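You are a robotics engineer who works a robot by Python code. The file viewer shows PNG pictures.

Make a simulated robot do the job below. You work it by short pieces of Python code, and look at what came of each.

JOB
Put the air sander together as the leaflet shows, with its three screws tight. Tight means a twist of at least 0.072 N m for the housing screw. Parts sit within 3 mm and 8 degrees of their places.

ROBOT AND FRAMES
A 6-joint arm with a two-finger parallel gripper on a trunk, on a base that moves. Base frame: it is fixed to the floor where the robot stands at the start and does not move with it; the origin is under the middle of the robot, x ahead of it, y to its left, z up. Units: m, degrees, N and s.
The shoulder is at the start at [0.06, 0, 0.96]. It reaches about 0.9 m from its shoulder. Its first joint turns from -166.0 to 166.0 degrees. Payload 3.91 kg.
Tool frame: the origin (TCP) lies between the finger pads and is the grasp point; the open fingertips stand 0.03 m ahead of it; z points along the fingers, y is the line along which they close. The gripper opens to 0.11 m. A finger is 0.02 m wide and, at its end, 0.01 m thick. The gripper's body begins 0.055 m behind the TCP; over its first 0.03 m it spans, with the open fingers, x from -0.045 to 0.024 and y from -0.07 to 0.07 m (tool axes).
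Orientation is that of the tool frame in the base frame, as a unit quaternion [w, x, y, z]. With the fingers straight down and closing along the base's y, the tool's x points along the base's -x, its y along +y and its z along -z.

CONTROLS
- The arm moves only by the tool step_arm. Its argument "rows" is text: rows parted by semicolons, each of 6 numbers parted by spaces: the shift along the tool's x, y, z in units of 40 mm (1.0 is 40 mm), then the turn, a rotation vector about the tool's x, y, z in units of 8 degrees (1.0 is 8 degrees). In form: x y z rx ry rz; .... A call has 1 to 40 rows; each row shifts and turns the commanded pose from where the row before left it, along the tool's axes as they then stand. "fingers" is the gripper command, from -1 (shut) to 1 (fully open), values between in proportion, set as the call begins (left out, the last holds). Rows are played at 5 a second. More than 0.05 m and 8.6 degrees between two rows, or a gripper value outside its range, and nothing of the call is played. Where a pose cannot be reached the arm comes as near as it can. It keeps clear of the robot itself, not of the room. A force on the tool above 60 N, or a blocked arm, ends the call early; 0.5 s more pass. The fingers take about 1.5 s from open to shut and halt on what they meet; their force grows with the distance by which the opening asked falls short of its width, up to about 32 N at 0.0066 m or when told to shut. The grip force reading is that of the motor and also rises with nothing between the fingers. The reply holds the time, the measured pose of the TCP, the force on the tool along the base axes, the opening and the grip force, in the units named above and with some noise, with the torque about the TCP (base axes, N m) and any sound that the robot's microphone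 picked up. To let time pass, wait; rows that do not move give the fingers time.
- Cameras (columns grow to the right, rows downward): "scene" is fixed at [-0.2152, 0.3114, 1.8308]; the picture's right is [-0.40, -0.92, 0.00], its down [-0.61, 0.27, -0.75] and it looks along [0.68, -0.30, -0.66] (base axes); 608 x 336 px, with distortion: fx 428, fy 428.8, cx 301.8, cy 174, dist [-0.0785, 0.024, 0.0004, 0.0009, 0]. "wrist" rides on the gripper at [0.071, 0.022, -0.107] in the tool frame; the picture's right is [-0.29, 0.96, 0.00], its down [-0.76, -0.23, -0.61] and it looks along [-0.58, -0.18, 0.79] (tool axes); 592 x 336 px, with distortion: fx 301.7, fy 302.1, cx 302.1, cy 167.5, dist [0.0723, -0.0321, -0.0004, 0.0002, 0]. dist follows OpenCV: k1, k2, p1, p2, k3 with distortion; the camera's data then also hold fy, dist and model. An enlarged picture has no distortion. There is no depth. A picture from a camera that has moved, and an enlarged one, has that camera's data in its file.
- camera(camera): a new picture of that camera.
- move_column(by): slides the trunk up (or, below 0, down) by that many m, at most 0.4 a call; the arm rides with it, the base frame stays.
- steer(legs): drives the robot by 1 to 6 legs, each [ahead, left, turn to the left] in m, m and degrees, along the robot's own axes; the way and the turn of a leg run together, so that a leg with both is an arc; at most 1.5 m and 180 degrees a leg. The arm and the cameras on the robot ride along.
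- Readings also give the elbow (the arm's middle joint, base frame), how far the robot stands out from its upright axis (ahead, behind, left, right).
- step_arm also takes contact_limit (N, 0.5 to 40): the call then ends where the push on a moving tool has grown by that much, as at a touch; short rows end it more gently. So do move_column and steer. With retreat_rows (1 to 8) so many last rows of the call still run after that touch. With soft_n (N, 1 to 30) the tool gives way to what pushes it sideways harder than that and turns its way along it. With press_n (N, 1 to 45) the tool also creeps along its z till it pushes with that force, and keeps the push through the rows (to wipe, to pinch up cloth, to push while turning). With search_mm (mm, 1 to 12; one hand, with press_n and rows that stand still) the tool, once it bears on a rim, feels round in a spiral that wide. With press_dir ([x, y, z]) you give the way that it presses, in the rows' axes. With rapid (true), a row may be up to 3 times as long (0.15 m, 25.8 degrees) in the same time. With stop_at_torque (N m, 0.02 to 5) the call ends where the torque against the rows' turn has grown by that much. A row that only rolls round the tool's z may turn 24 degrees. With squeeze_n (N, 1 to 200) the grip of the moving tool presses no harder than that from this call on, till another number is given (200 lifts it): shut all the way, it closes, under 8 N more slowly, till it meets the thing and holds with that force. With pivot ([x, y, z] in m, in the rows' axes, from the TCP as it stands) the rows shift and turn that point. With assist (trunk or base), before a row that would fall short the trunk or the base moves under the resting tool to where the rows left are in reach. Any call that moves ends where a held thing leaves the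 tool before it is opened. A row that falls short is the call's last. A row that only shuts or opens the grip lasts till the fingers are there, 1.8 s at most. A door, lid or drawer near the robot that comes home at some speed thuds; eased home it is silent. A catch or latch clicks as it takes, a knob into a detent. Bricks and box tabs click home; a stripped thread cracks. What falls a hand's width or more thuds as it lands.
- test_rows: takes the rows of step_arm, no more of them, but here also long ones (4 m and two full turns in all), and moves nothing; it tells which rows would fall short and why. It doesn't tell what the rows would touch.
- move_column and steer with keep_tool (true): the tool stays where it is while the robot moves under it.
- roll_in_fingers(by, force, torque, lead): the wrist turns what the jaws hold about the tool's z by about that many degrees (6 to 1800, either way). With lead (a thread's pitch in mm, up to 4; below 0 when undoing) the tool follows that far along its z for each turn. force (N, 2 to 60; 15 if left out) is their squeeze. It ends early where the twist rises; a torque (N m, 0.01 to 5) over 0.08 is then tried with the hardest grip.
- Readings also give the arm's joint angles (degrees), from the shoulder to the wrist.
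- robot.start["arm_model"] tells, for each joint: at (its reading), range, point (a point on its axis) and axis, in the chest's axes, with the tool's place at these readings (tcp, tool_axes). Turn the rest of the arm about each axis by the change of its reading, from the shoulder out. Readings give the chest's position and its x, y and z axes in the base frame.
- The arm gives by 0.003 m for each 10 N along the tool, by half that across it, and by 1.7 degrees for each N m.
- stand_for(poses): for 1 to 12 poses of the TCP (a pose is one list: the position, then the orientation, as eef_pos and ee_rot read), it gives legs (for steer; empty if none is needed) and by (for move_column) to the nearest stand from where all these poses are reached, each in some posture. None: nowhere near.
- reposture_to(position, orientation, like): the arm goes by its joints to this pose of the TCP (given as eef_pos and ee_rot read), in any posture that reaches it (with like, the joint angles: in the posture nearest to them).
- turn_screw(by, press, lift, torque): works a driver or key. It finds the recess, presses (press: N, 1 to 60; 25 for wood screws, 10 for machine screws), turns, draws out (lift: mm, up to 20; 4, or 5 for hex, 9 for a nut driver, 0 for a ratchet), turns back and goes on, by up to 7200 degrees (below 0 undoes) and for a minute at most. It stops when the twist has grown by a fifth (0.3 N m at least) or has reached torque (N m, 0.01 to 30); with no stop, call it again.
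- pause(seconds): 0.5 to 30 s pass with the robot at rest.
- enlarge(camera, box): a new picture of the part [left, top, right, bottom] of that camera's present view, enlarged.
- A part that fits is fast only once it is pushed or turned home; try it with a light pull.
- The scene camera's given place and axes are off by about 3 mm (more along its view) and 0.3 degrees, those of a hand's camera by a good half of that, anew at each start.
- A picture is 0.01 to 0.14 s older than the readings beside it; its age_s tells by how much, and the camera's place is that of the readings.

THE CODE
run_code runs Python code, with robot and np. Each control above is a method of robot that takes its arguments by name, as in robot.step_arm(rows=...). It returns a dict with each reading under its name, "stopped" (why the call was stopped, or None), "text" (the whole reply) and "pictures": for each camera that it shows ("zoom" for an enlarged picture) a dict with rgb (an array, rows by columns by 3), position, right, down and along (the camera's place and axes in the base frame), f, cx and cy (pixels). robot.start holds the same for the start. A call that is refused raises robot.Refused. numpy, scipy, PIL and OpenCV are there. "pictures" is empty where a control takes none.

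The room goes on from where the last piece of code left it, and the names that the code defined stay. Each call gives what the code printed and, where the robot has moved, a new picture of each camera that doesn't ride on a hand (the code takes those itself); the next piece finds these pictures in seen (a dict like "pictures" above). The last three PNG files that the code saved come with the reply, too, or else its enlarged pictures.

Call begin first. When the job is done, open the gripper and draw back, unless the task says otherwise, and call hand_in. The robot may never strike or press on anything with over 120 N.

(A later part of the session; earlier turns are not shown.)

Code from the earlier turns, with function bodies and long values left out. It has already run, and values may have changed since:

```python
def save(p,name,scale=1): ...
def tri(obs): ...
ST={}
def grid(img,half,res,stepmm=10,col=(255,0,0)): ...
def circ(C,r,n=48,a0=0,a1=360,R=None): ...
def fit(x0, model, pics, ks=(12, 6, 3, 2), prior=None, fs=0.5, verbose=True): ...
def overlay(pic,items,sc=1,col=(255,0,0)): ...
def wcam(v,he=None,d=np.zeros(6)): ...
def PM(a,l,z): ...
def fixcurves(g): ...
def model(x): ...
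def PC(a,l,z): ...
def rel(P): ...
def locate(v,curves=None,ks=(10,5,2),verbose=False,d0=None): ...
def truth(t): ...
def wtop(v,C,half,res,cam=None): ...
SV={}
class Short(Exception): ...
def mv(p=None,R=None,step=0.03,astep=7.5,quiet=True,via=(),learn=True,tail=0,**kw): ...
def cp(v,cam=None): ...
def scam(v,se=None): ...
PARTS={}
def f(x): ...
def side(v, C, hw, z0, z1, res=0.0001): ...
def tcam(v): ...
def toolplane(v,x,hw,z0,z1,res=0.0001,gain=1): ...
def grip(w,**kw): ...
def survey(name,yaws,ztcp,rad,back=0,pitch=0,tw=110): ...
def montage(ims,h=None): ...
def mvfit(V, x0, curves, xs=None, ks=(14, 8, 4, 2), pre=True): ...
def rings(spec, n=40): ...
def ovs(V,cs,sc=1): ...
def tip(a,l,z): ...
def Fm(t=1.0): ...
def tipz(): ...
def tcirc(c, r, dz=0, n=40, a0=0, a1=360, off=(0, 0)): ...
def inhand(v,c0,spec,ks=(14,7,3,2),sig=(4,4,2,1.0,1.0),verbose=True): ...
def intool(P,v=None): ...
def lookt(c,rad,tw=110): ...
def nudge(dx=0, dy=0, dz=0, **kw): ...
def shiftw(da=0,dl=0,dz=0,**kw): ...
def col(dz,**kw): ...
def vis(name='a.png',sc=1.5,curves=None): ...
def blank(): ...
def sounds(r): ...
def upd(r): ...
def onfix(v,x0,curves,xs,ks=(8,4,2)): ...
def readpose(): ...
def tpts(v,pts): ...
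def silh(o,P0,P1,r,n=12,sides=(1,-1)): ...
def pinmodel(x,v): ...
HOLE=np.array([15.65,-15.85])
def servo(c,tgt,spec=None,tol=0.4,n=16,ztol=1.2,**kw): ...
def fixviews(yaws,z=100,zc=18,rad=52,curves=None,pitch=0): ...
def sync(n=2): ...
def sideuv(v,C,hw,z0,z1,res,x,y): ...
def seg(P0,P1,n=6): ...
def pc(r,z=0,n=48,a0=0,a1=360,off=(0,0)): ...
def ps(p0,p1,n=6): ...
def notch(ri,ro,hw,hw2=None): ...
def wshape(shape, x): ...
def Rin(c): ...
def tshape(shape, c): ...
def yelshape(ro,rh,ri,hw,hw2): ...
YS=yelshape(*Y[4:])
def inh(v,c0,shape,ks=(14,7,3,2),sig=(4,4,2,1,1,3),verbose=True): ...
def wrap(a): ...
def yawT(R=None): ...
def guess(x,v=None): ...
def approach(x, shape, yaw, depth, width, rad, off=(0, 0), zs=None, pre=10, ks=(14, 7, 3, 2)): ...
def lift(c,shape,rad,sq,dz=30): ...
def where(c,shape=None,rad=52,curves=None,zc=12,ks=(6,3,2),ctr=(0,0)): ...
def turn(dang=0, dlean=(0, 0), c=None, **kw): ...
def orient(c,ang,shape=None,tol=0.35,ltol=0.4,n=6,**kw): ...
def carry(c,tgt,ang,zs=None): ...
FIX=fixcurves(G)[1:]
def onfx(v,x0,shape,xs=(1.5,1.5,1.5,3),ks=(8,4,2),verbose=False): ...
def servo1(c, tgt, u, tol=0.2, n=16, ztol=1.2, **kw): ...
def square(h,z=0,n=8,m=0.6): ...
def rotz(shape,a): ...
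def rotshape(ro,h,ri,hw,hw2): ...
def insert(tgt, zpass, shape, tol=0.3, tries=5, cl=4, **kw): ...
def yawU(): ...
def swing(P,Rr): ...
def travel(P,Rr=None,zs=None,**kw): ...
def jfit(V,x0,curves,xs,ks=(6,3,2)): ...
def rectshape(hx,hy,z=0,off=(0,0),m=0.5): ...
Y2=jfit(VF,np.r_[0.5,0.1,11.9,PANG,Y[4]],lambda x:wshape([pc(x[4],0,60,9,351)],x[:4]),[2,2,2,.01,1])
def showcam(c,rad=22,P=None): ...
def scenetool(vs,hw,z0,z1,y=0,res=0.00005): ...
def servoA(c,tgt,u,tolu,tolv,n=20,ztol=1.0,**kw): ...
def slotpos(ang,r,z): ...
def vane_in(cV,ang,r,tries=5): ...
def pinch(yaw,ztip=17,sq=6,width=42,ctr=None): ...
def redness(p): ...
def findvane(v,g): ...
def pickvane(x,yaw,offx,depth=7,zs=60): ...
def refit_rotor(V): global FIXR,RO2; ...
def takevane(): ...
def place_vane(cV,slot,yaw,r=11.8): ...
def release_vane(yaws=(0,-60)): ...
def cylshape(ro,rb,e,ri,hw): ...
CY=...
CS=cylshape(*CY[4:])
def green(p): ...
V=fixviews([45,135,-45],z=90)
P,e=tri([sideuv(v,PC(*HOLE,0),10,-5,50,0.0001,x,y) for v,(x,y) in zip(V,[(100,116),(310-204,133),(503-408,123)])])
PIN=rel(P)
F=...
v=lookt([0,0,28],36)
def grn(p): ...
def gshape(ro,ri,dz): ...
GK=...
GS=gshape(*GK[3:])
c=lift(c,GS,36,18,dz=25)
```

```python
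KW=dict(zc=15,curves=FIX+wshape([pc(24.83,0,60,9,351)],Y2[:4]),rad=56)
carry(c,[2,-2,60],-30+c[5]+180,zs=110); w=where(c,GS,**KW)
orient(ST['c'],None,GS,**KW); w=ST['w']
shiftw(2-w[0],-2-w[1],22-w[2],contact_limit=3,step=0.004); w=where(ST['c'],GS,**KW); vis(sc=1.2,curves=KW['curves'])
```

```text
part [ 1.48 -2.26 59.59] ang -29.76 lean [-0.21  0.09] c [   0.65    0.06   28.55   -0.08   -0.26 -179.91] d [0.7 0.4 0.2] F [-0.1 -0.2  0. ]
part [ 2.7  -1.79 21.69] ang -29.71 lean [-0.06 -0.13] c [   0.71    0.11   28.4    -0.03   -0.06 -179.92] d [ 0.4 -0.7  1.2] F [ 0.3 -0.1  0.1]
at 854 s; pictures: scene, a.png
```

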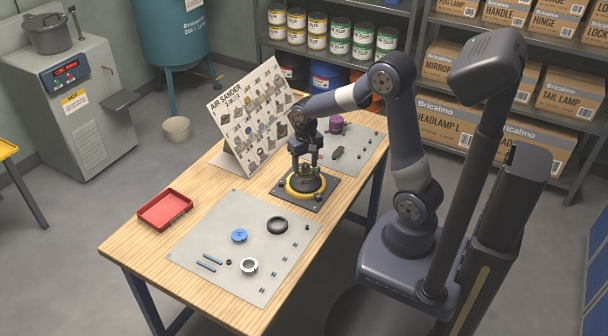

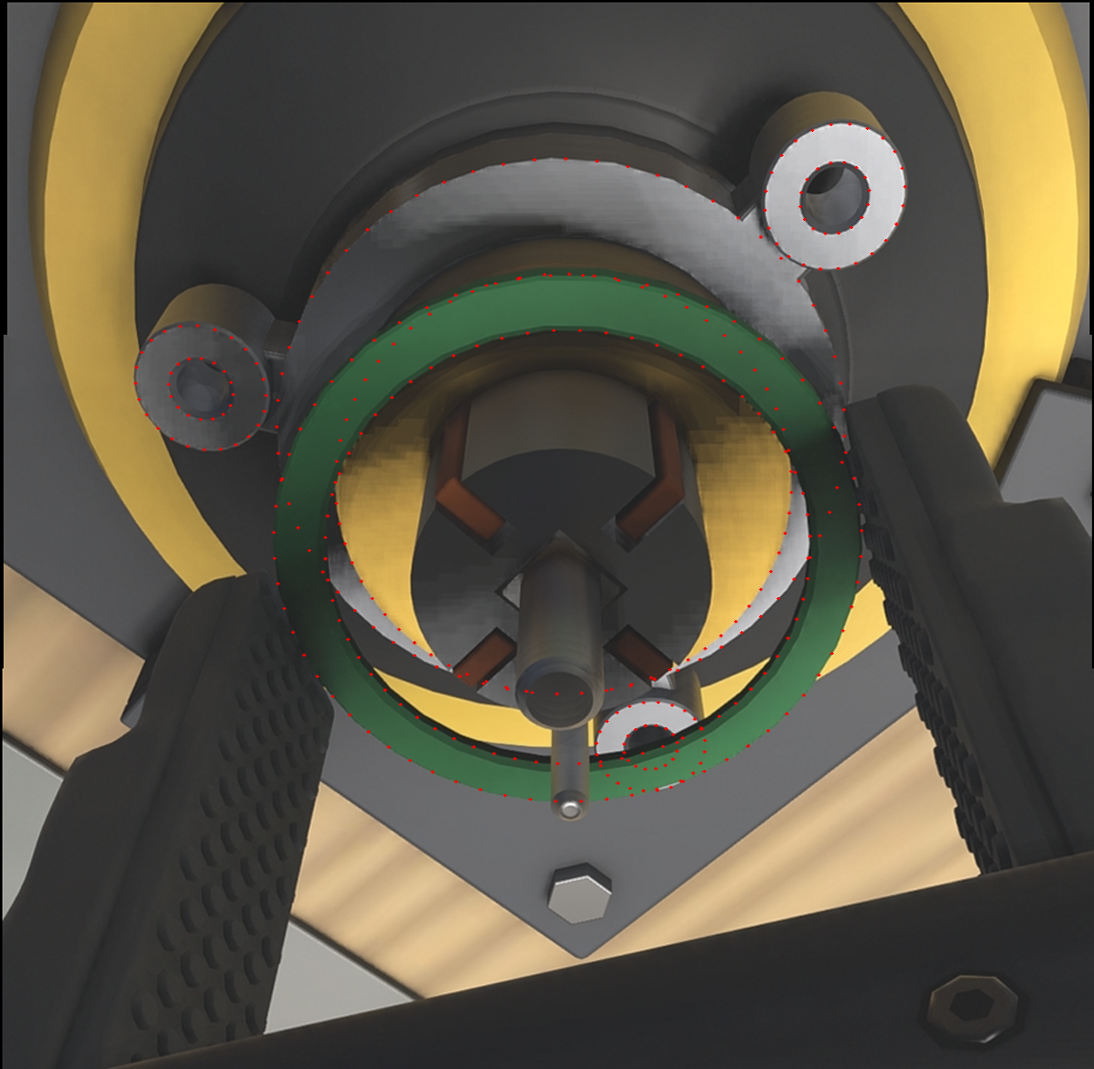

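```python
w=insert(np.array([0.3,0.12,16.8]),-1,GS,tol=0.3,cl=2.5,**KW); vis(sc=1.0,curves=KW['curves'])
```

```text
part [ 0.11 -0.25 16.92] ang -29.73 lean [ 0.07 -0.13] c [   0.76    0.12   28.27   -0.02    0.05 -179.92] d [ 0.1 -0.1  0.8] F [ 0.2  0.2 -0.2]
part [ 0.73  0.1  17.25] ang -29.75 lean [ 0.08 -0.06] c [   0.75    0.13   28.28   -0.02    0.04 -179.92] d [-0.4 -0.3  0.5] F [ 0.  -0.1 -0.4]
part [ 0.76  0.11 16.3 ] ang -29.76 lean [-0.12 -0.02] c [   0.73    0.12   28.34   -0.04   -0.04 -179.92] d [-0.   0.7  1.1] F [-0.2 -0.1 -0. ]
part [-0.14 -0.29 16.8 ] ang -29.77 lean [-0.09 -0.12] c [   0.76    0.11   28.29   -0.08    0.02 -179.92] d [ 0.2  0.8 -0.2] F [-0.3  0.2 -0.2]
part [ 0.46 -0.05 17.39] ang -29.74 lean [-0.01 -0.03] c [   0.73    0.11   28.34   -0.     -0.03 -179.92] d [0.4 0.1 0.2] F [0.  0.  0.4]
>> ['stopped: the force on the tool changed by as much as was asked; the commanded pose is now the measured one']
STOP the force on the tool changed by as much as was asked; the commanded pose is now the measured one
part [0.89 0.14 2.8 ] ang -29.77 lean [-0.19 -0.01] c [   0.75    0.14   28.28   -0.09   -0.22 -179.91] d [-0.5  0.5  0.8] F [ 0.2  0.1 -0.1]
at 862 s; pictures: scene, a.png
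```

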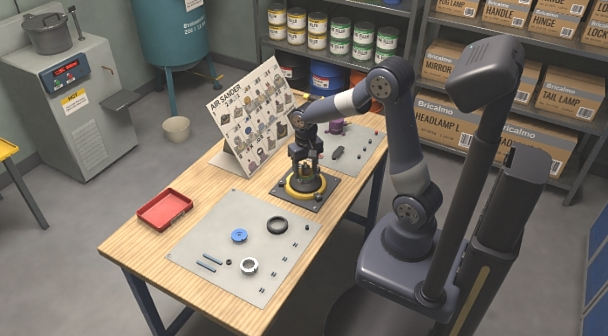

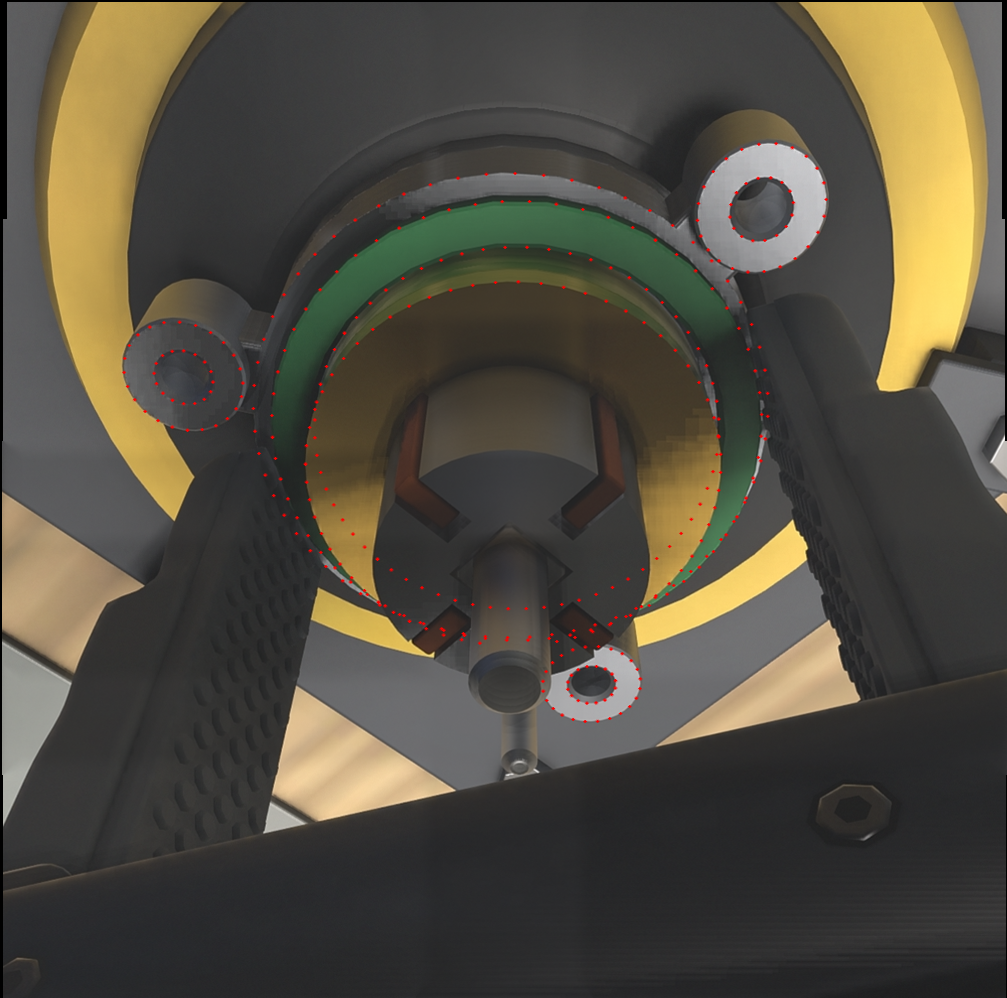

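```python
shiftw(-0.9,-0.1,0.3); w=where(ST['c'],GS,**KW)
if np.linalg.norm(w[:2])>0.45:
    shiftw(-w[0]*1.2,-w[1]*1.2,-0.5 if w[2]>3.3 else 0.0); w=where(ST['c'],GS,**KW)
grip(69); shiftw(0,0,60,step=0.01); grip(90)
def checkpin(V):
    # the pin's outline, fitted as a leaning cylinder
    def cv_(x,v):
        B=PC(x[0],x[1],14); T=PC(x[2],x[3],37.25); u=(T-B)/np.linalg.norm(T-B)
        return silh(v['C']['o'],B+u*ZP[0]/1000,T-u*0.002,0.002,10)+[(*circ(T,0.00095,12),'edge')]
    x0=np.r_[PIN[:2],PIN[:2]]; f=lambda x:[(i,v['C'],*s) for i,v in enumerate(V) for s in cv_(x,v)]
    x=fit(x0,f,V,ks=(10,5,3,2),prior=lambda x:(x-x0)/3); print('pin at z14',x[:2].round(2),'top',x[2:].round(2),'r %.2f'%np.hypot(*x[2:]),'ang %.2f'%np.degrees(np.arctan2(x[3],x[2]))); return x
ZP=[2]
V=fixviews([-45,45,135],z=90)
Y2[:4]=jfit(V,Y2[:4],lambda x:wshape(YS[:1]+YS[2:],x),[2,2,2,3]); print(Y2)
print('ring',jfit(V,[0,0,2.7,0,0,0],lambda x:wshape(GS,x),[2,2,2,.01,2,2])); refit_rotor(V); checkpin(V)
save(montage([grid(wtop(v,PC(0,0,12),0.04,0.00016),0.04,0.00016,10) for v in V]),'a.png')
```

```text
part [-0.06 -0.58  2.62] ang -29.70 lean [-0.16  0.13] c [   0.73    0.11   28.32    0.11   -0.2  -179.91] d [0.1 0.1 0.4] F [-0.  -0.2 -0. ]
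part [0.   0.57 3.18] ang -29.72 lean [-0.09  0.02] c [   0.71    0.13   28.42   -0.02   -0.15 -179.91] d [0.3 0.9 0.5] F [-0.3 -0.2 -0.1]
fit n 191 of 246 med 0.09 inl 0.99
[  0.0845   0.1248  12.0251 -45.2765  24.828 ]
fit n 149 of 384 med 0.33 inl 0.97
ring [-0.2526  0.7613  2.8266 -0.      0.2425 -0.1338]
fit n 343 of 408 med 0.08 inl 0.99
rotor [-0.052   0.1717 31.5102 -0.4688]
fit n 68 of 96 med 0.30 inl 0.99
pin at z14 [ 16.19 -15.76] top [ 16.19 -15.76] r 22.60 ang -44.22
at 879 s; pictures: scene, a.png
```

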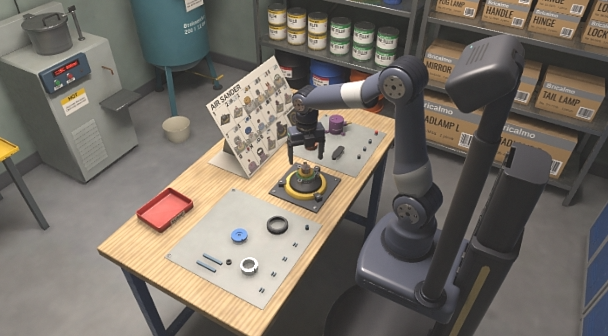

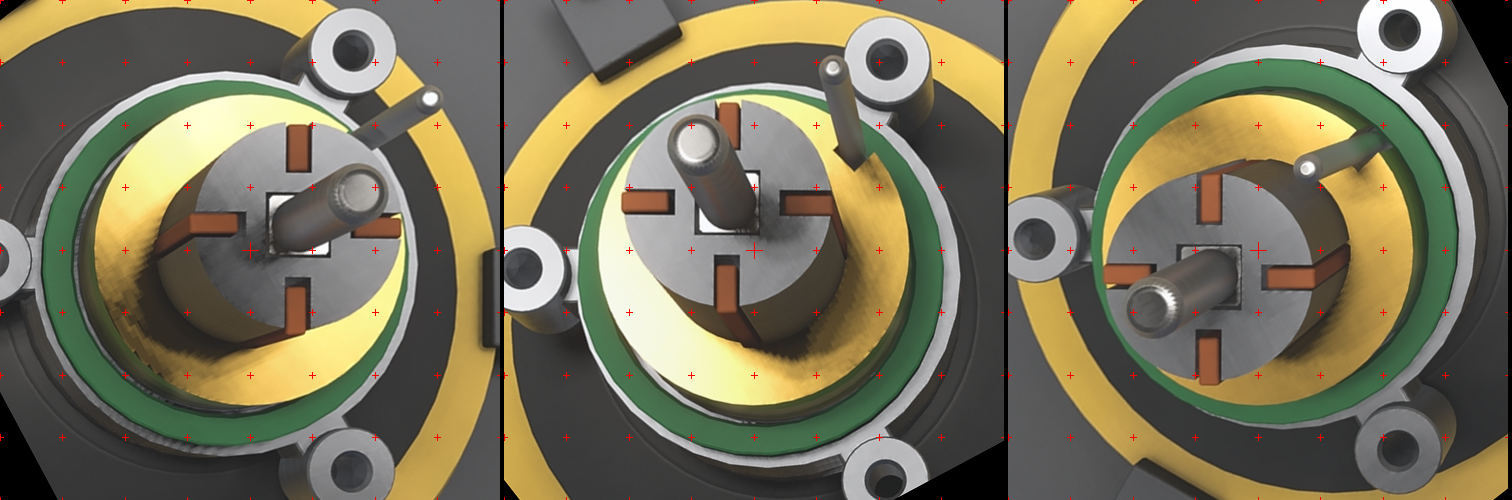

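```python
c=approach(CY[:4],CS,CY[3]-180,12,62,32,zs=90)
c=lift(c,CS,32,25)
PANG=-44.25
KW=dict(zc=25,curves=FIX+wshape([pc(24.83,0,60,9,351)],Y2[:4]),rad=56)
carry(c,[0,0,76],PANG,zs=120); w=where(c,CS,**KW); orient(ST['c'],PANG,CS,**KW); vis('b.png',sc=1.0,curves=KW['curves'])
```

```text
fit n 110 of 130 med 0.11 inl 1.00
[ 0.32 -0.38 28.9  -0.03  0.15  0.08]
fit n 108 of 130 med 0.10 inl 0.99
[-0.81  0.38 18.23 -0.08  0.16  0.08] tip [-28.  386.4 -52.9] F [0.11, -0.38, -0.3]
p [0.5247 0.1445 0.8393] yaw 20.04 tilt [ 0.27 -0.19] F [0.3, -0.1, 0.3] M [0.01, 0.02, 0.02] w 0.0495 gf 24.1 stop None
fit n 97 of 130 med 0.11 inl 0.99
[-0.91  0.17 17.8  -0.13  0.07 -0.06] w 0.0495 F [0.14, 0.19, -1.32]
part [ 1.41  0.48 77.39] ang -44.11 lean [-0.28  0.29] c [-0.87  0.18 17.69 -0.14  0.1  -0.04] d [0.1 0.4 0.4] F [ 0.  -0.4 -1.6]
part [ 0.83  0.84 76.26] ang -44.24 lean [ 0.22 -0.17] c [-0.91  0.17 17.77 -0.09  0.07 -0.02] d [ 0.6 -0.2  0.5] F [ 0.4  0.2 -1.5]
at 902 s; pictures: scene, a.png, b.png
```

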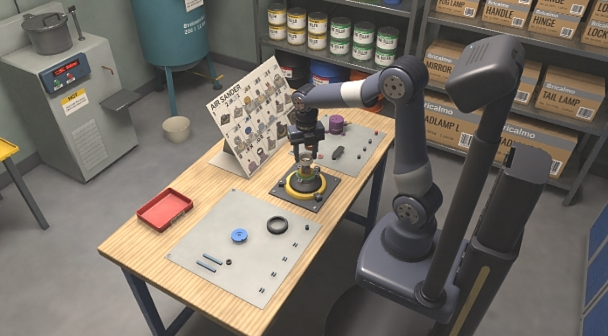

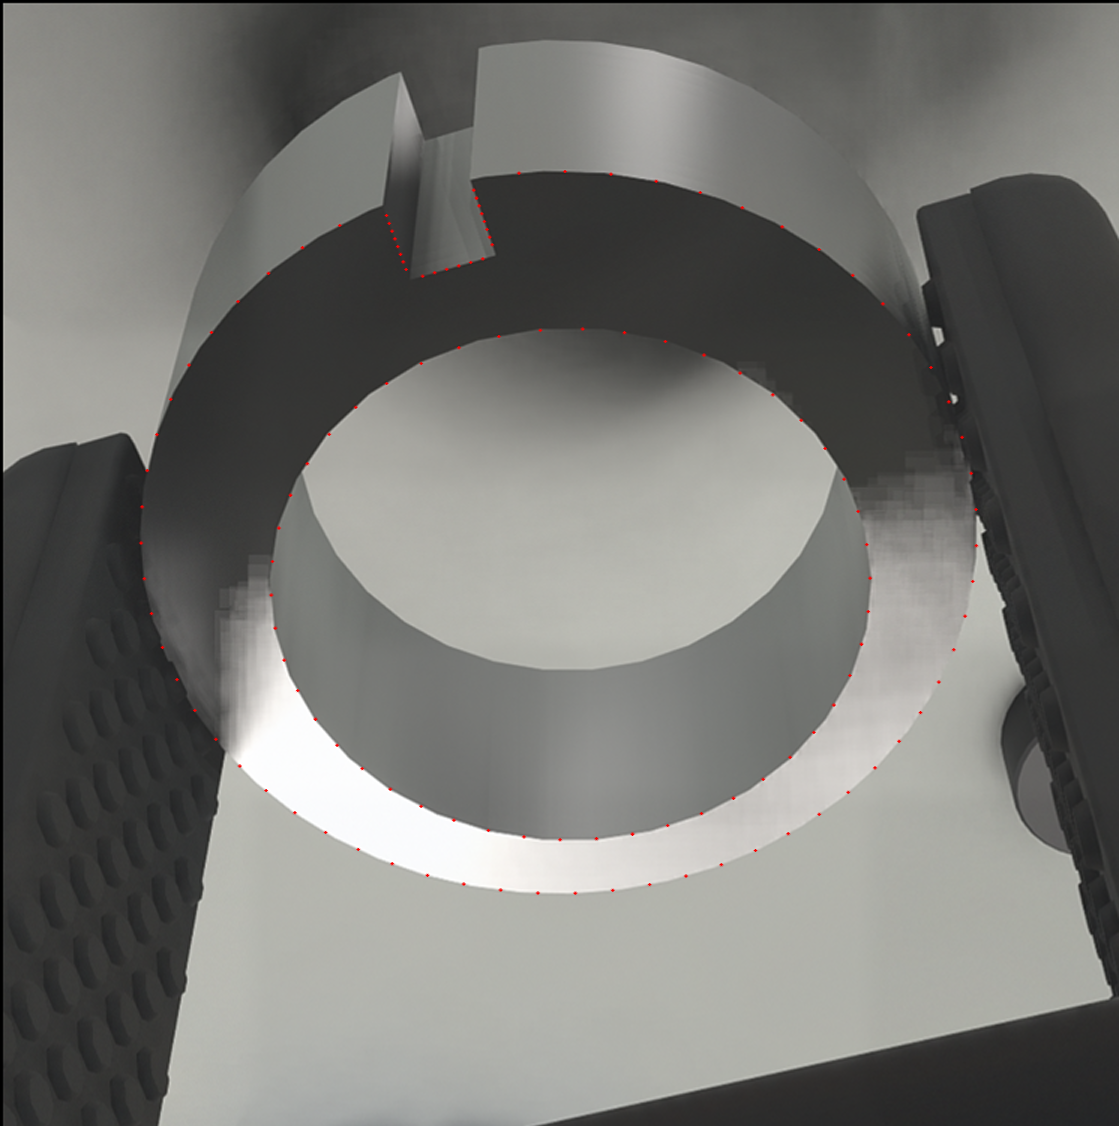

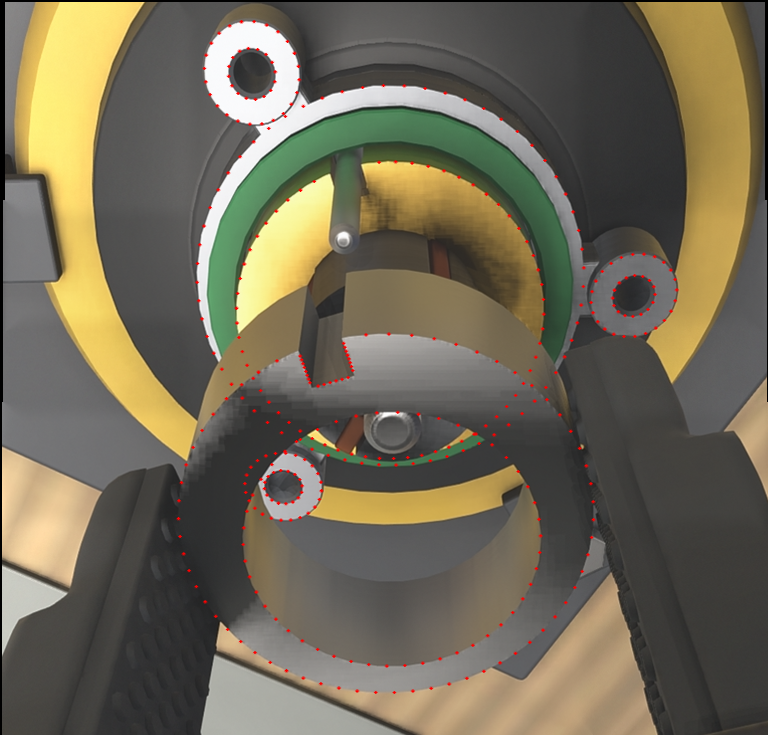

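```python
KW['zc']=22
w=servo(ST['c'],[-0.15,0.2,59.5],CS,tol=0.3,**KW)
r=col(46-w[2],contact_limit=3); w=where(ST['c'],CS,**KW); vis(sc=1.2,curves=KW['curves'])
```

```text
part [-0.03 -0.99 60.12] ang -44.32 lean [ 0.06 -0.04] c [-0.87  0.17 17.7  -0.16  0.13 -0.08] d [ 0.7  0.6 -0.3] F [ 0.2 -0.  -0.8]
part [-0.28 -0.01 59.47] ang -44.28 lean [ 0.1  -0.02] c [-0.87  0.18 17.68 -0.14  0.14 -0.03] d [ 0.7 -0.4  0.2] F [-0.2 -0.2 -1.2]
part [ 0.24 -0.05 46.08] ang -44.31 lean [ 0.13 -0.17] c [-0.91  0.17 17.78 -0.13  0.03 -0.02] d [0.5 0.3 0.4] F [ 0.1  0.2 -1.3]
at 907 s; pictures: scene, a.png
```

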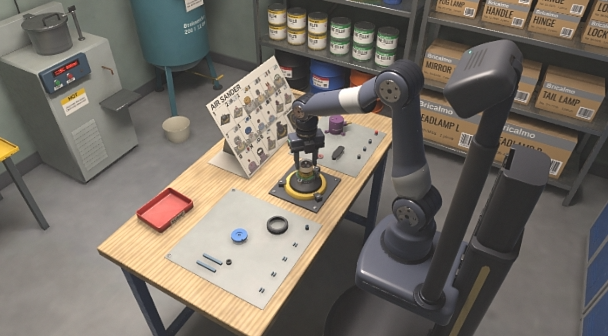

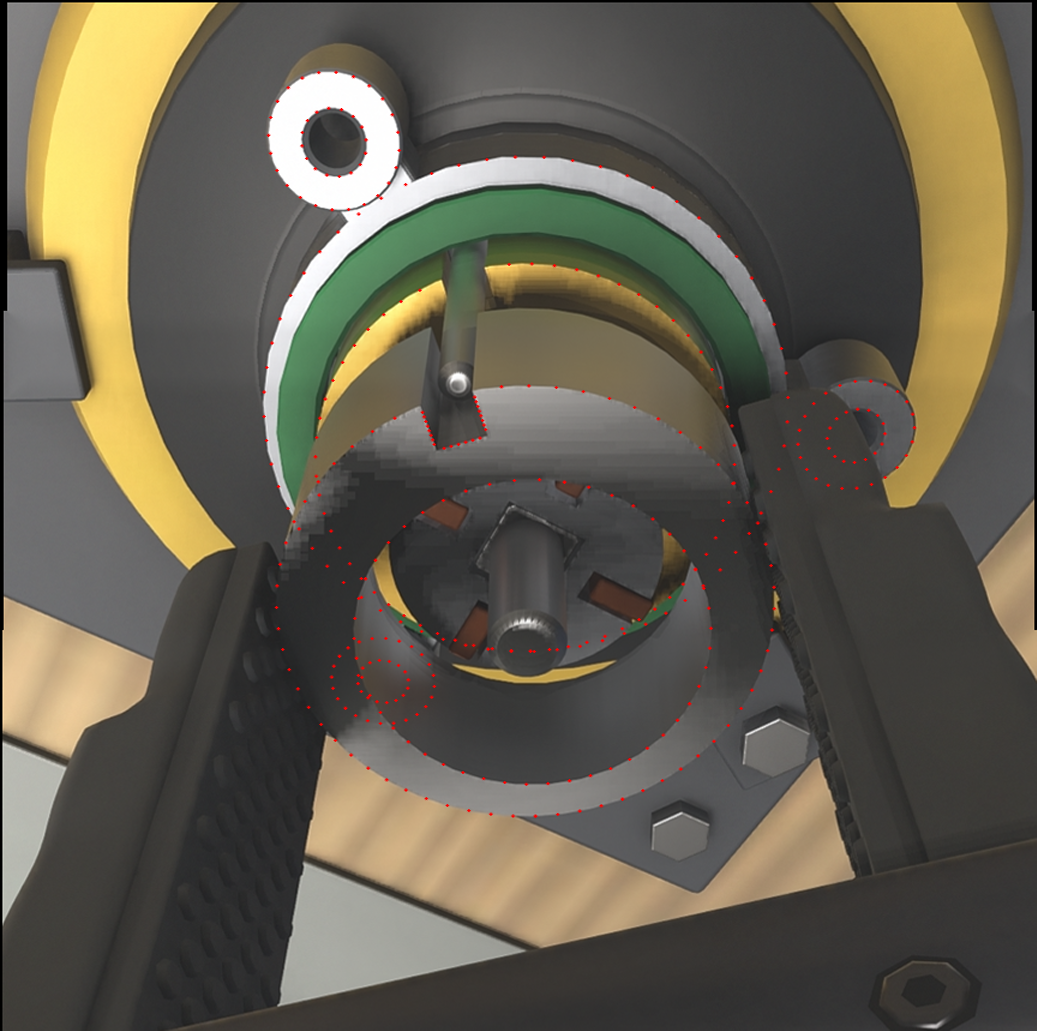

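```python
KW=dict(zc=18,curves=FIX,rad=56)
r=col(-18,contact_limit=5); w=where(ST['c'],CS,**KW)
r=mv(tail=5,press_n=10); w=where(ST['c'],CS,**KW)
shiftw(0,0,3); grip(58); sync(); col(45); grip(90)
ZP=[20]
V=fixviews([135,45,-45],z=95,zc=22)
XC=jfit(V,[0,0,32,PANG],lambda x:wshape(CS,x),[2,2,2,3]); print(XC); checkpin(V)
save(montage([grid(wtop(v,PC(0,0,32),0.04,0.00016),0.04,0.00016,10) for v in V]),'a.png')
```

```text
>> ['stopped: the force on the tool changed by as much as was asked; the commanded pose is now the measured one']
STOP the force on the tool changed by as much as was asked; the commanded pose is now the measured one
part [-0.16 -0.5  31.68] ang -44.33 lean [ 0.04 -0.01] c [-0.93  0.17 17.74 -0.2   0.29 -0.04] d [0.3 0.1 0.4] F [ 0.1  0.1 -0.9]
part [ 0.09 -0.53 31.6 ] ang -44.37 lean [0.02 0.08] c [-0.88  0.19 17.66 -0.26  0.34 -0.08] d [0.3 0.  0.3] F [-3.  -0.9  8. ]
fit n 310 of 390 med 0.18 inl 0.98
[  0.368   -0.2541  31.8905 -44.3024]
fit n 59 of 96 med 0.19 inl 0.97
pin at z14 [ 16.65 -16.5 ] top [ 16.87 -16.16] r 23.36 ang -43.78
at 925 s; pictures: scene, a.png
```

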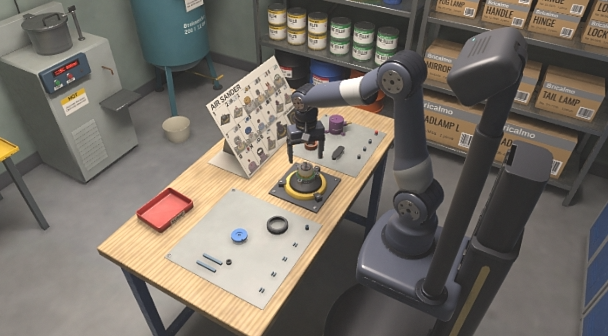

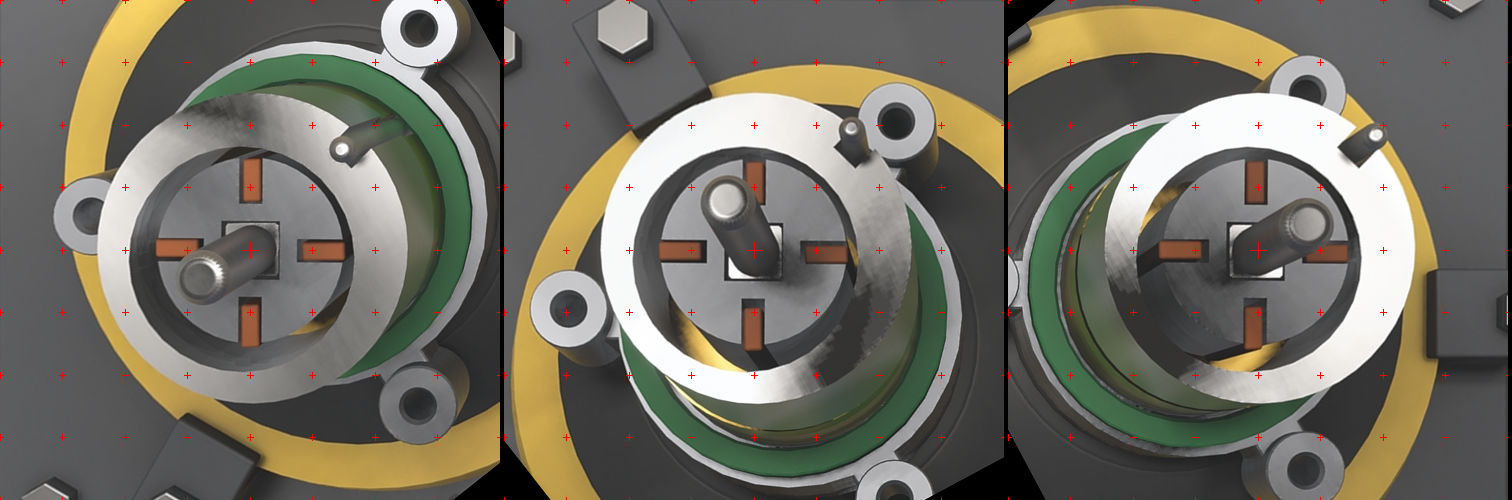

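```python
grip(110)
PARTS['blue']=np.array([66.8,304.6,-47.]); V=survey('blue',[-80,-5,70],55,32)
A=montage([grid(wtop(v,PC(*PARTS['blue']),0.036,0.00014),0.036,0.00014,5) for v in V]); save(A,'a.png')
```

```text
at 936 s; pictures: scene, a.png
```

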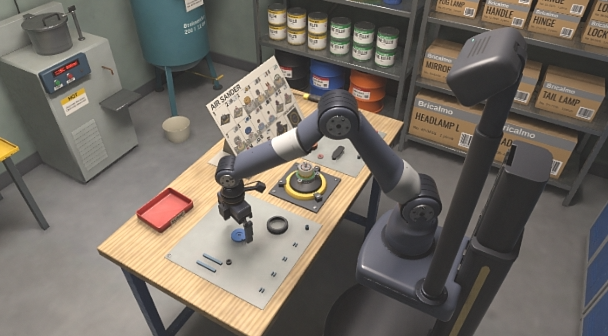

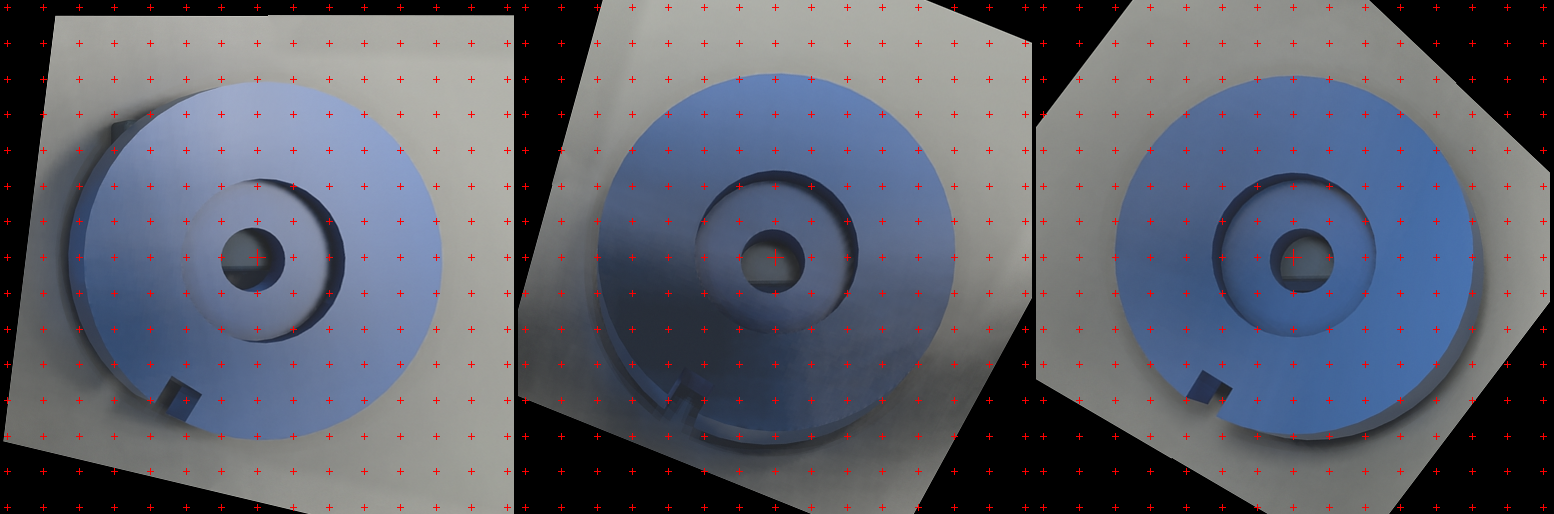

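```python
def blushape(ro,rp,rh,dz,ri,hw): return [pc(ro,0,60,9,351),pc(rp,0,40),pc(rh,dz,24)]+notch(ri,ro,hw)
BL_=mvfit(V,[67,304.3,-46.5,149,24.85,11.4,4.45,-3,20.2,2.47],lambda x:wshape(blushape(*x[4:]),x[:4]),xs=[5,5,5,5,0.02,1,1,1,1,1]); BS=blushape(*BL_[4:])
c=approach(BL_[:4],BS,BL_[3]-180,5.7,62,32,zs=40)
c=lift(c,BS,32,25)
```

```text
fit n 363 of 438 med 0.09 inl 1.00
[ 66.73 304.39 -45.64 148.41  24.85  11.39   4.54  -2.99  20.22   2.47] view shifts [[0.3, 0.1, -0.0], [-0.1, -0.4, 0.2], [-0.3, 0.3, -0.1]]
fit n 101 of 146 med 0.08 inl 1.00
[ 0.43 -1.16 34.76  0.09  0.05  0.15]
fit n 98 of 146 med 0.09 inl 1.00
[-0.38  0.06 24.66  0.1   0.06  0.14] tip [ 65.5 304.3 -51.2] F [0.02, 0.03, 0.27]
p [0.6485 0.1359 0.8401] yaw 5.27 tilt [ 0.01 -0.11] F [0.5, -1.0, -0.7] M [0.01, 0.0, -0.01] w 0.0492 gf 24.2 stop None
fit n 101 of 146 med 0.13 inl 0.99
[ 0.16  0.15 24.75  0.12  0.04  0.22] w 0.0492 F [0.01, 0.11, -0.21]
at 949 s; pictures: scene, a.png
```

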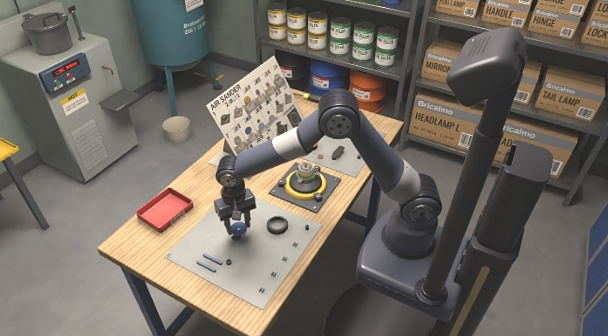

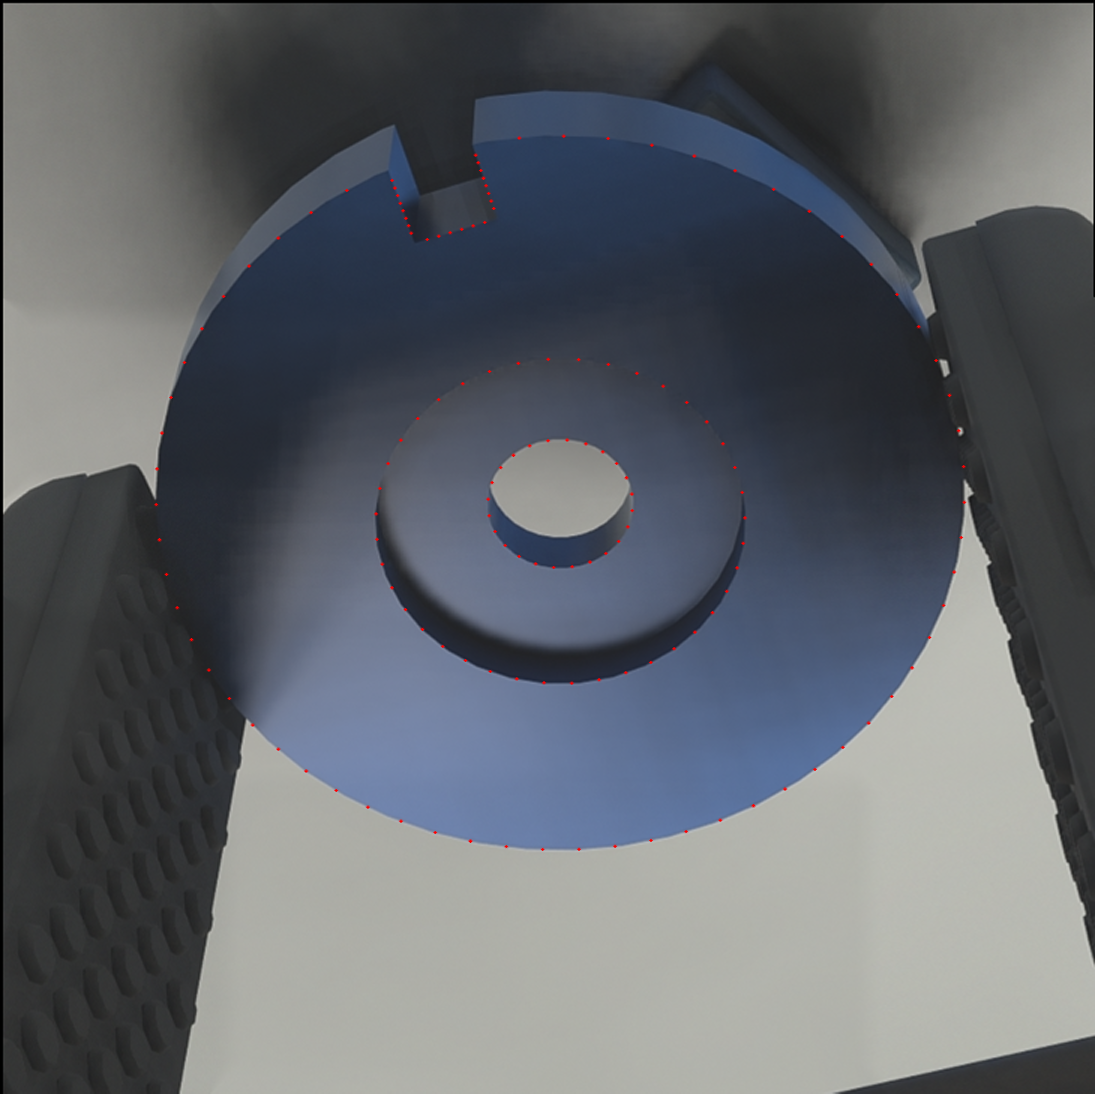

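```python
PANG=-44.0
KW=dict(zc=25,curves=FIX,rad=56)
carry(c,[0,0,66],PANG,zs=115); w=where(c,BS,**KW); orient(ST['c'],PANG,BS,**KW)
w=servo(ST['c'],[0,0,60],BS,tol=0.4,**KW)
r=col(46.5-w[2],contact_limit=3); w=where(ST['c'],BS,**KW); vis('b.png',sc=1.1)
```

```text
part [ 1.14  0.38 65.83] ang -43.94 lean [-0.1  -0.23] c [ 0.16  0.13 24.77  0.09 -0.07  0.2 ] d [-0.1  0.1  0.2] F [ 0.3 -0.4 -0.3]
part [-0.13 -0.28 60.45] ang -43.93 lean [-0.1  -0.12] c [ 0.17  0.13 24.76  0.06 -0.04  0.19] d [ 0.   0.1 -0.1] F [-0.3 -0.4 -0. ]
part [-0.71  0.16 46.45] ang -44.03 lean [-0.24 -0.26] c [ 0.18  0.12 24.75  0.09 -0.06  0.18] d [ 0.9 -0.4  0.4] F [ 0.2 -0.  -0.3]
at 960 s; pictures: scene, b.png
```

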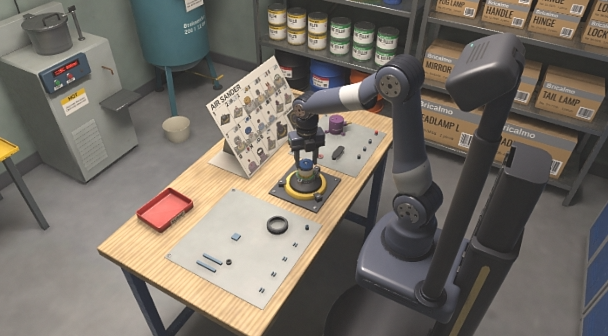

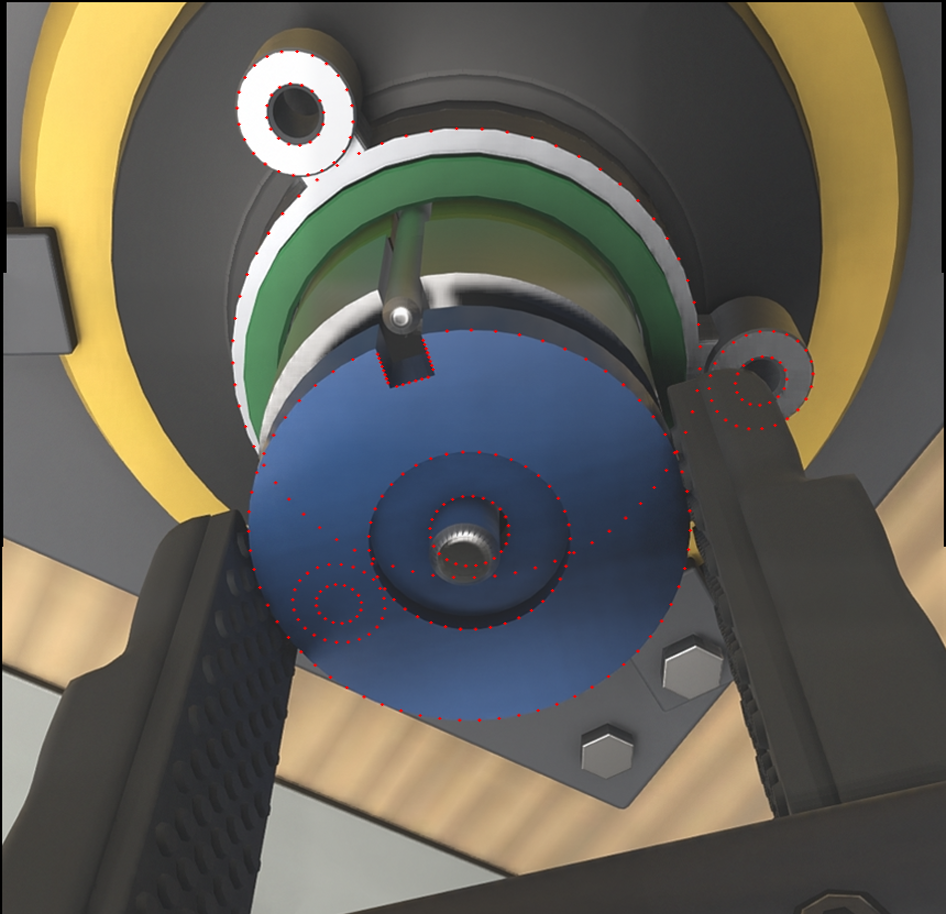

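```python
KW['zc']=20
w=insert(np.array([0,0,46.5]),36,BS,tol=0.35,**KW)
assert w[2]<40
r=mv(tail=5,press_n=10); w=where(ST['c'],BS,**KW)
shiftw(0,0,3); grip(58); sync(); col(40); grip(90)
V=fixviews([135,45,-45],z=100,zc=24)
XB=jfit(V,[0,0,38.9,PANG],lambda x:wshape(BS,x),[2,2,2,3]); print(XB)
save(montage([grid(wtop(v,PC(0,0,38.9),0.04,0.00016),0.04,0.00016,10) for v in V]),'a.png')
```

```text
part [-0.14 -0.38 46.89] ang -43.96 lean [-0.21 -0.22] c [ 0.16  0.12 24.78  0.19 -0.08  0.19] d [ 0.5 -0.2  0.3] F [-0.5  0.4 -0.2]
part [ 0.57  0.04 46.43] ang -43.90 lean [-0.1  -0.27] c [ 0.18  0.14 24.75  0.14 -0.04  0.19] d [ 0.4 -0.1  0.3] F [-1.1  0.   0. ]
part [ 0.22  0.06 46.03] ang -43.90 lean [-0.17 -0.23] c [ 0.2   0.14 24.71  0.12 -0.01  0.2 ] d [ 0.4 -0.   0.4] F [-0.1  0.1 -0.1]
>> ['stopped: the force on the tool changed by as much as was asked; the commanded pose is now the measured one']
STOP the force on the tool changed by as much as was asked; the commanded pose is now the measured one
part [-0.08 -0.09 38.52] ang -43.97 lean [-0.1 -0.1] c [ 0.19  0.13 24.69  0.04 -0.04  0.18] d [0.  0.3 0.3] F [0.4 0.  1.7]
part [-0.1  -0.12 38.58] ang -43.92 lean [-0.09  0.03] c [ 0.21  0.15 24.66  0.03 -0.07  0.18] d [-0.   0.6 -0. ] F [-0.9 -0.6  8.8]
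fit n 320 of 438 med 0.20 inl 0.97
[  0.1453  -0.0611  38.8818 -43.896 ]
at 981 s; pictures: scene, a.png
```

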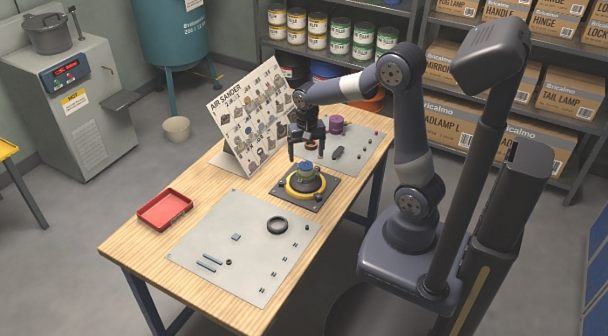

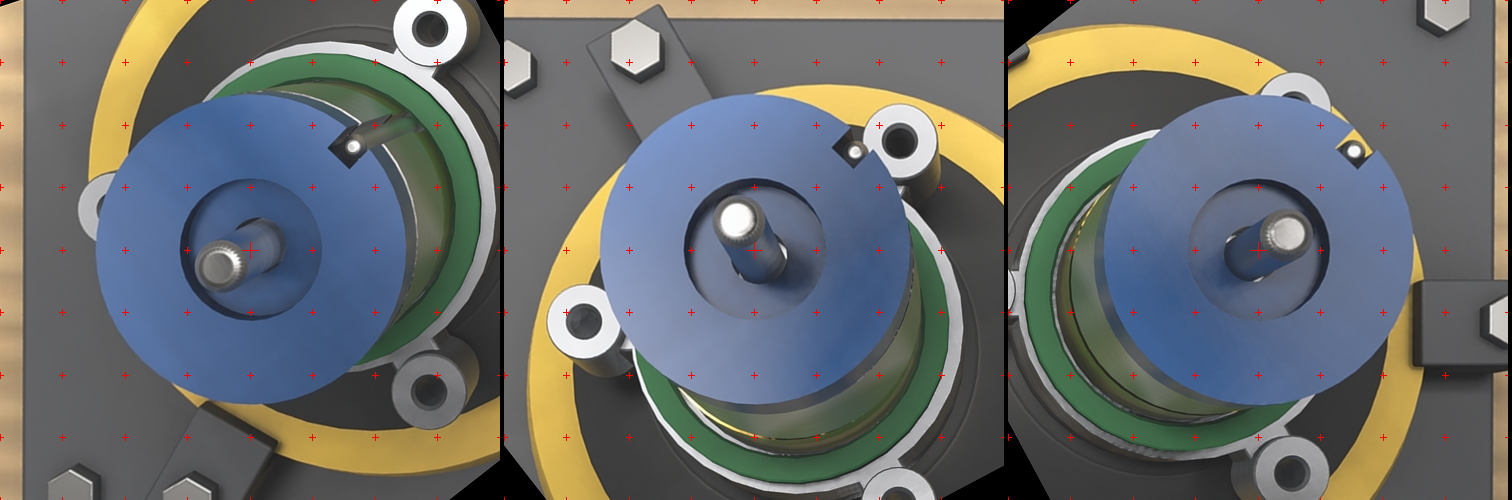

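```python
upd(robot.move_column(by=-0.05,keep_tool=True)); sync(); grip(110)
PARTS['nut']=np.array([38,400,-52.]); V=survey('nut',[-80,-5,70],55,14)
B=montage([grid(wtop(v,PC(*PARTS['nut']),0.016,0.00007),0.016,0.00007,5) for v in V])
PARTS['brg2']=np.array([31.5,-171,-52.5]); V=survey('brg2',[-70,0,70],55,16)
A=montage([grid(wtop(v,PC(*PARTS['brg2']),0.016,0.00007),0.016,0.00007,5) for v in V]); save(np.vstack([A,B]),'a.png')
```

```text
at 1008 s; pictures: scene, a.png
```

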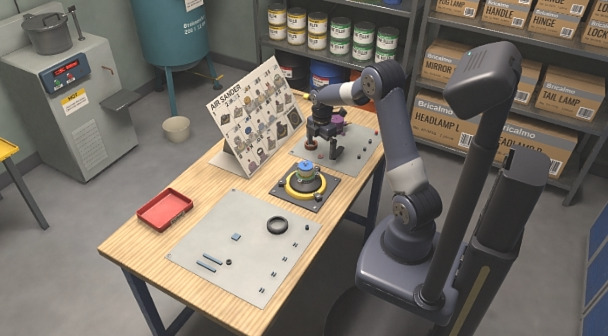

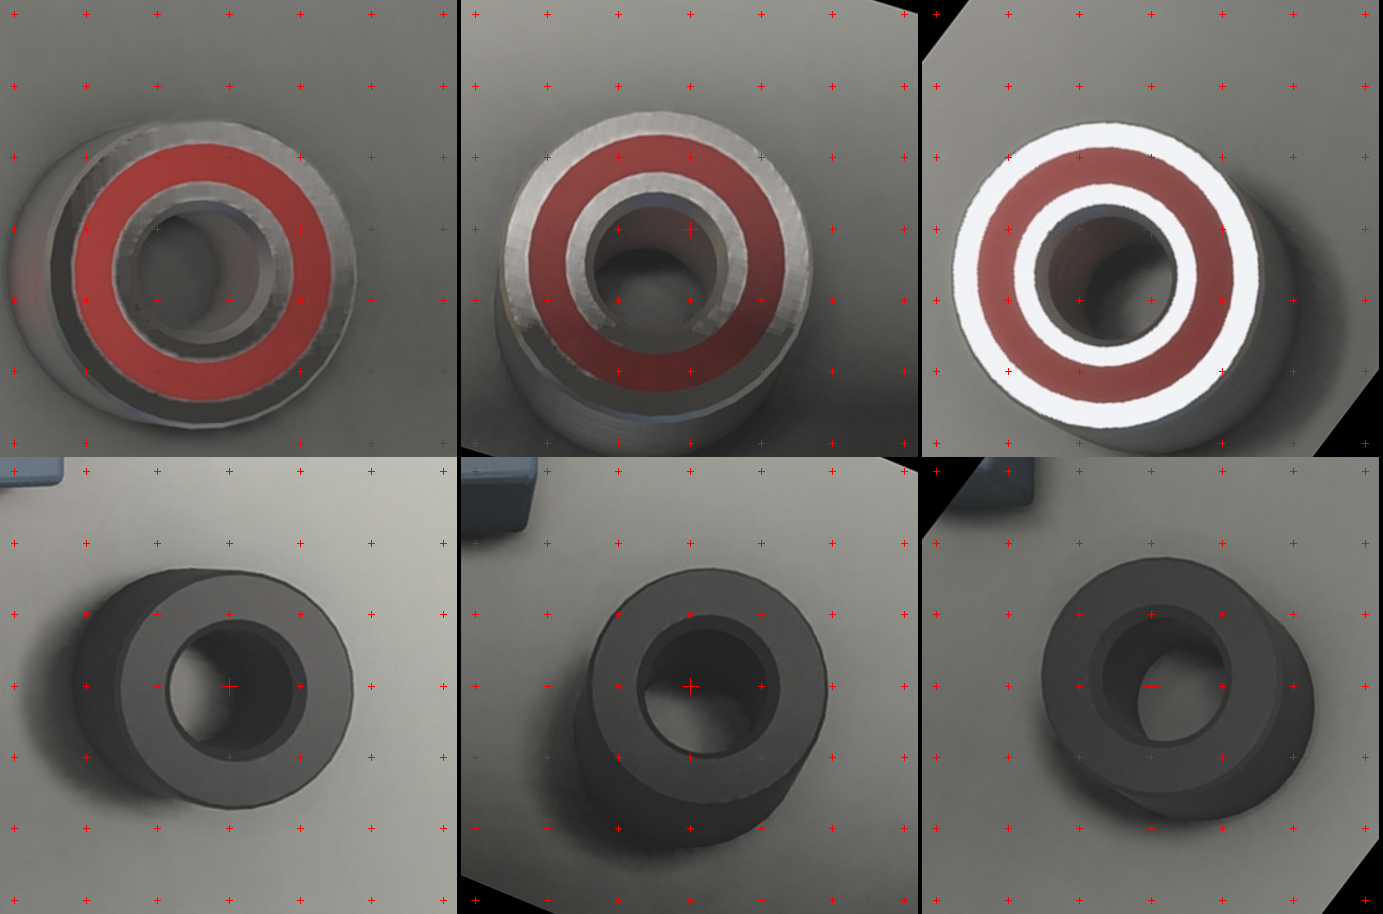

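```python
def two(r1,r2,z2=0): return [pc(r1,0,40),pc(r2,z2,40)]
B2=mvfit(SV['brg2'],[28.7,-168.4,-52.5,6.3,8.95],lambda x:wshape(two(*x[3:]),np.r_[x[:3],0]),xs=[5,5,0.3,1,1]); B2S=two(*B2[3:])
def nutshape(r1,r2): return [pc(r1,0,40),pc(r2,-0.4,30,105,285)]
NT=np.array([37.9,399.3,-51.7])
c=approach(np.r_[B2[:3],0],B2S,0,3.8,34,18,zs=40)
c=lift(c,B2S,18,18)
KW=dict(zc=28,curves=FIX+wshape(BS,XB),rad=56)
carry(c,[0,0,66],c[5]+180,zs=115); w=where(c,B2S,**KW); orient(ST['c'],None,B2S,**KW); vis('b.png',sc=1.0,curves=KW['curves'])
```

```text
fit n 214 of 240 med 0.08 inl 1.00
[  28.5  -168.51  -52.17    6.36    8.95] view shifts [[-0.2, 0.4, -0.2], [-0.4, -0.1, -0.2], [0.6, -0.2, -0.1]]
fit n 73 of 80 med 0.10 inl 1.00
[  -0.73   -0.33   35.37   -0.11   -0.07 -179.92]
fit n 72 of 80 med 0.10 inl 1.00
[  -0.6     0.75   26.24   -0.12   -0.05 -179.92] tip [  28.5 -169.5  -55.8] F [-0.35, 0.02, 0.23]
p [ 0.9054 -0.2643  0.8359] yaw 36.98 tilt [-0.07 -0.15] F [-0.2, -0.2, -0.2] M [0.02, -0.03, 0.01] w 0.021 gf 15.2 stop None
fit n 66 of 80 med 0.13 inl 1.00
[  -0.59    0.08   25.98   -0.02   -0.17 -179.92] w 0.021 F [-0.01, -0.24, -0.23]
part [ 0.07 -0.33 66.41] ang -0.09 lean [-0.04  0.08] c [  -0.72    0.03   26.23   -0.02   -0.16 -179.92] d [-0.1  0.1  0.6] F [ 0.2  0.3 -0.2]
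at 1025 s; pictures: scene, a.png, b.png
```

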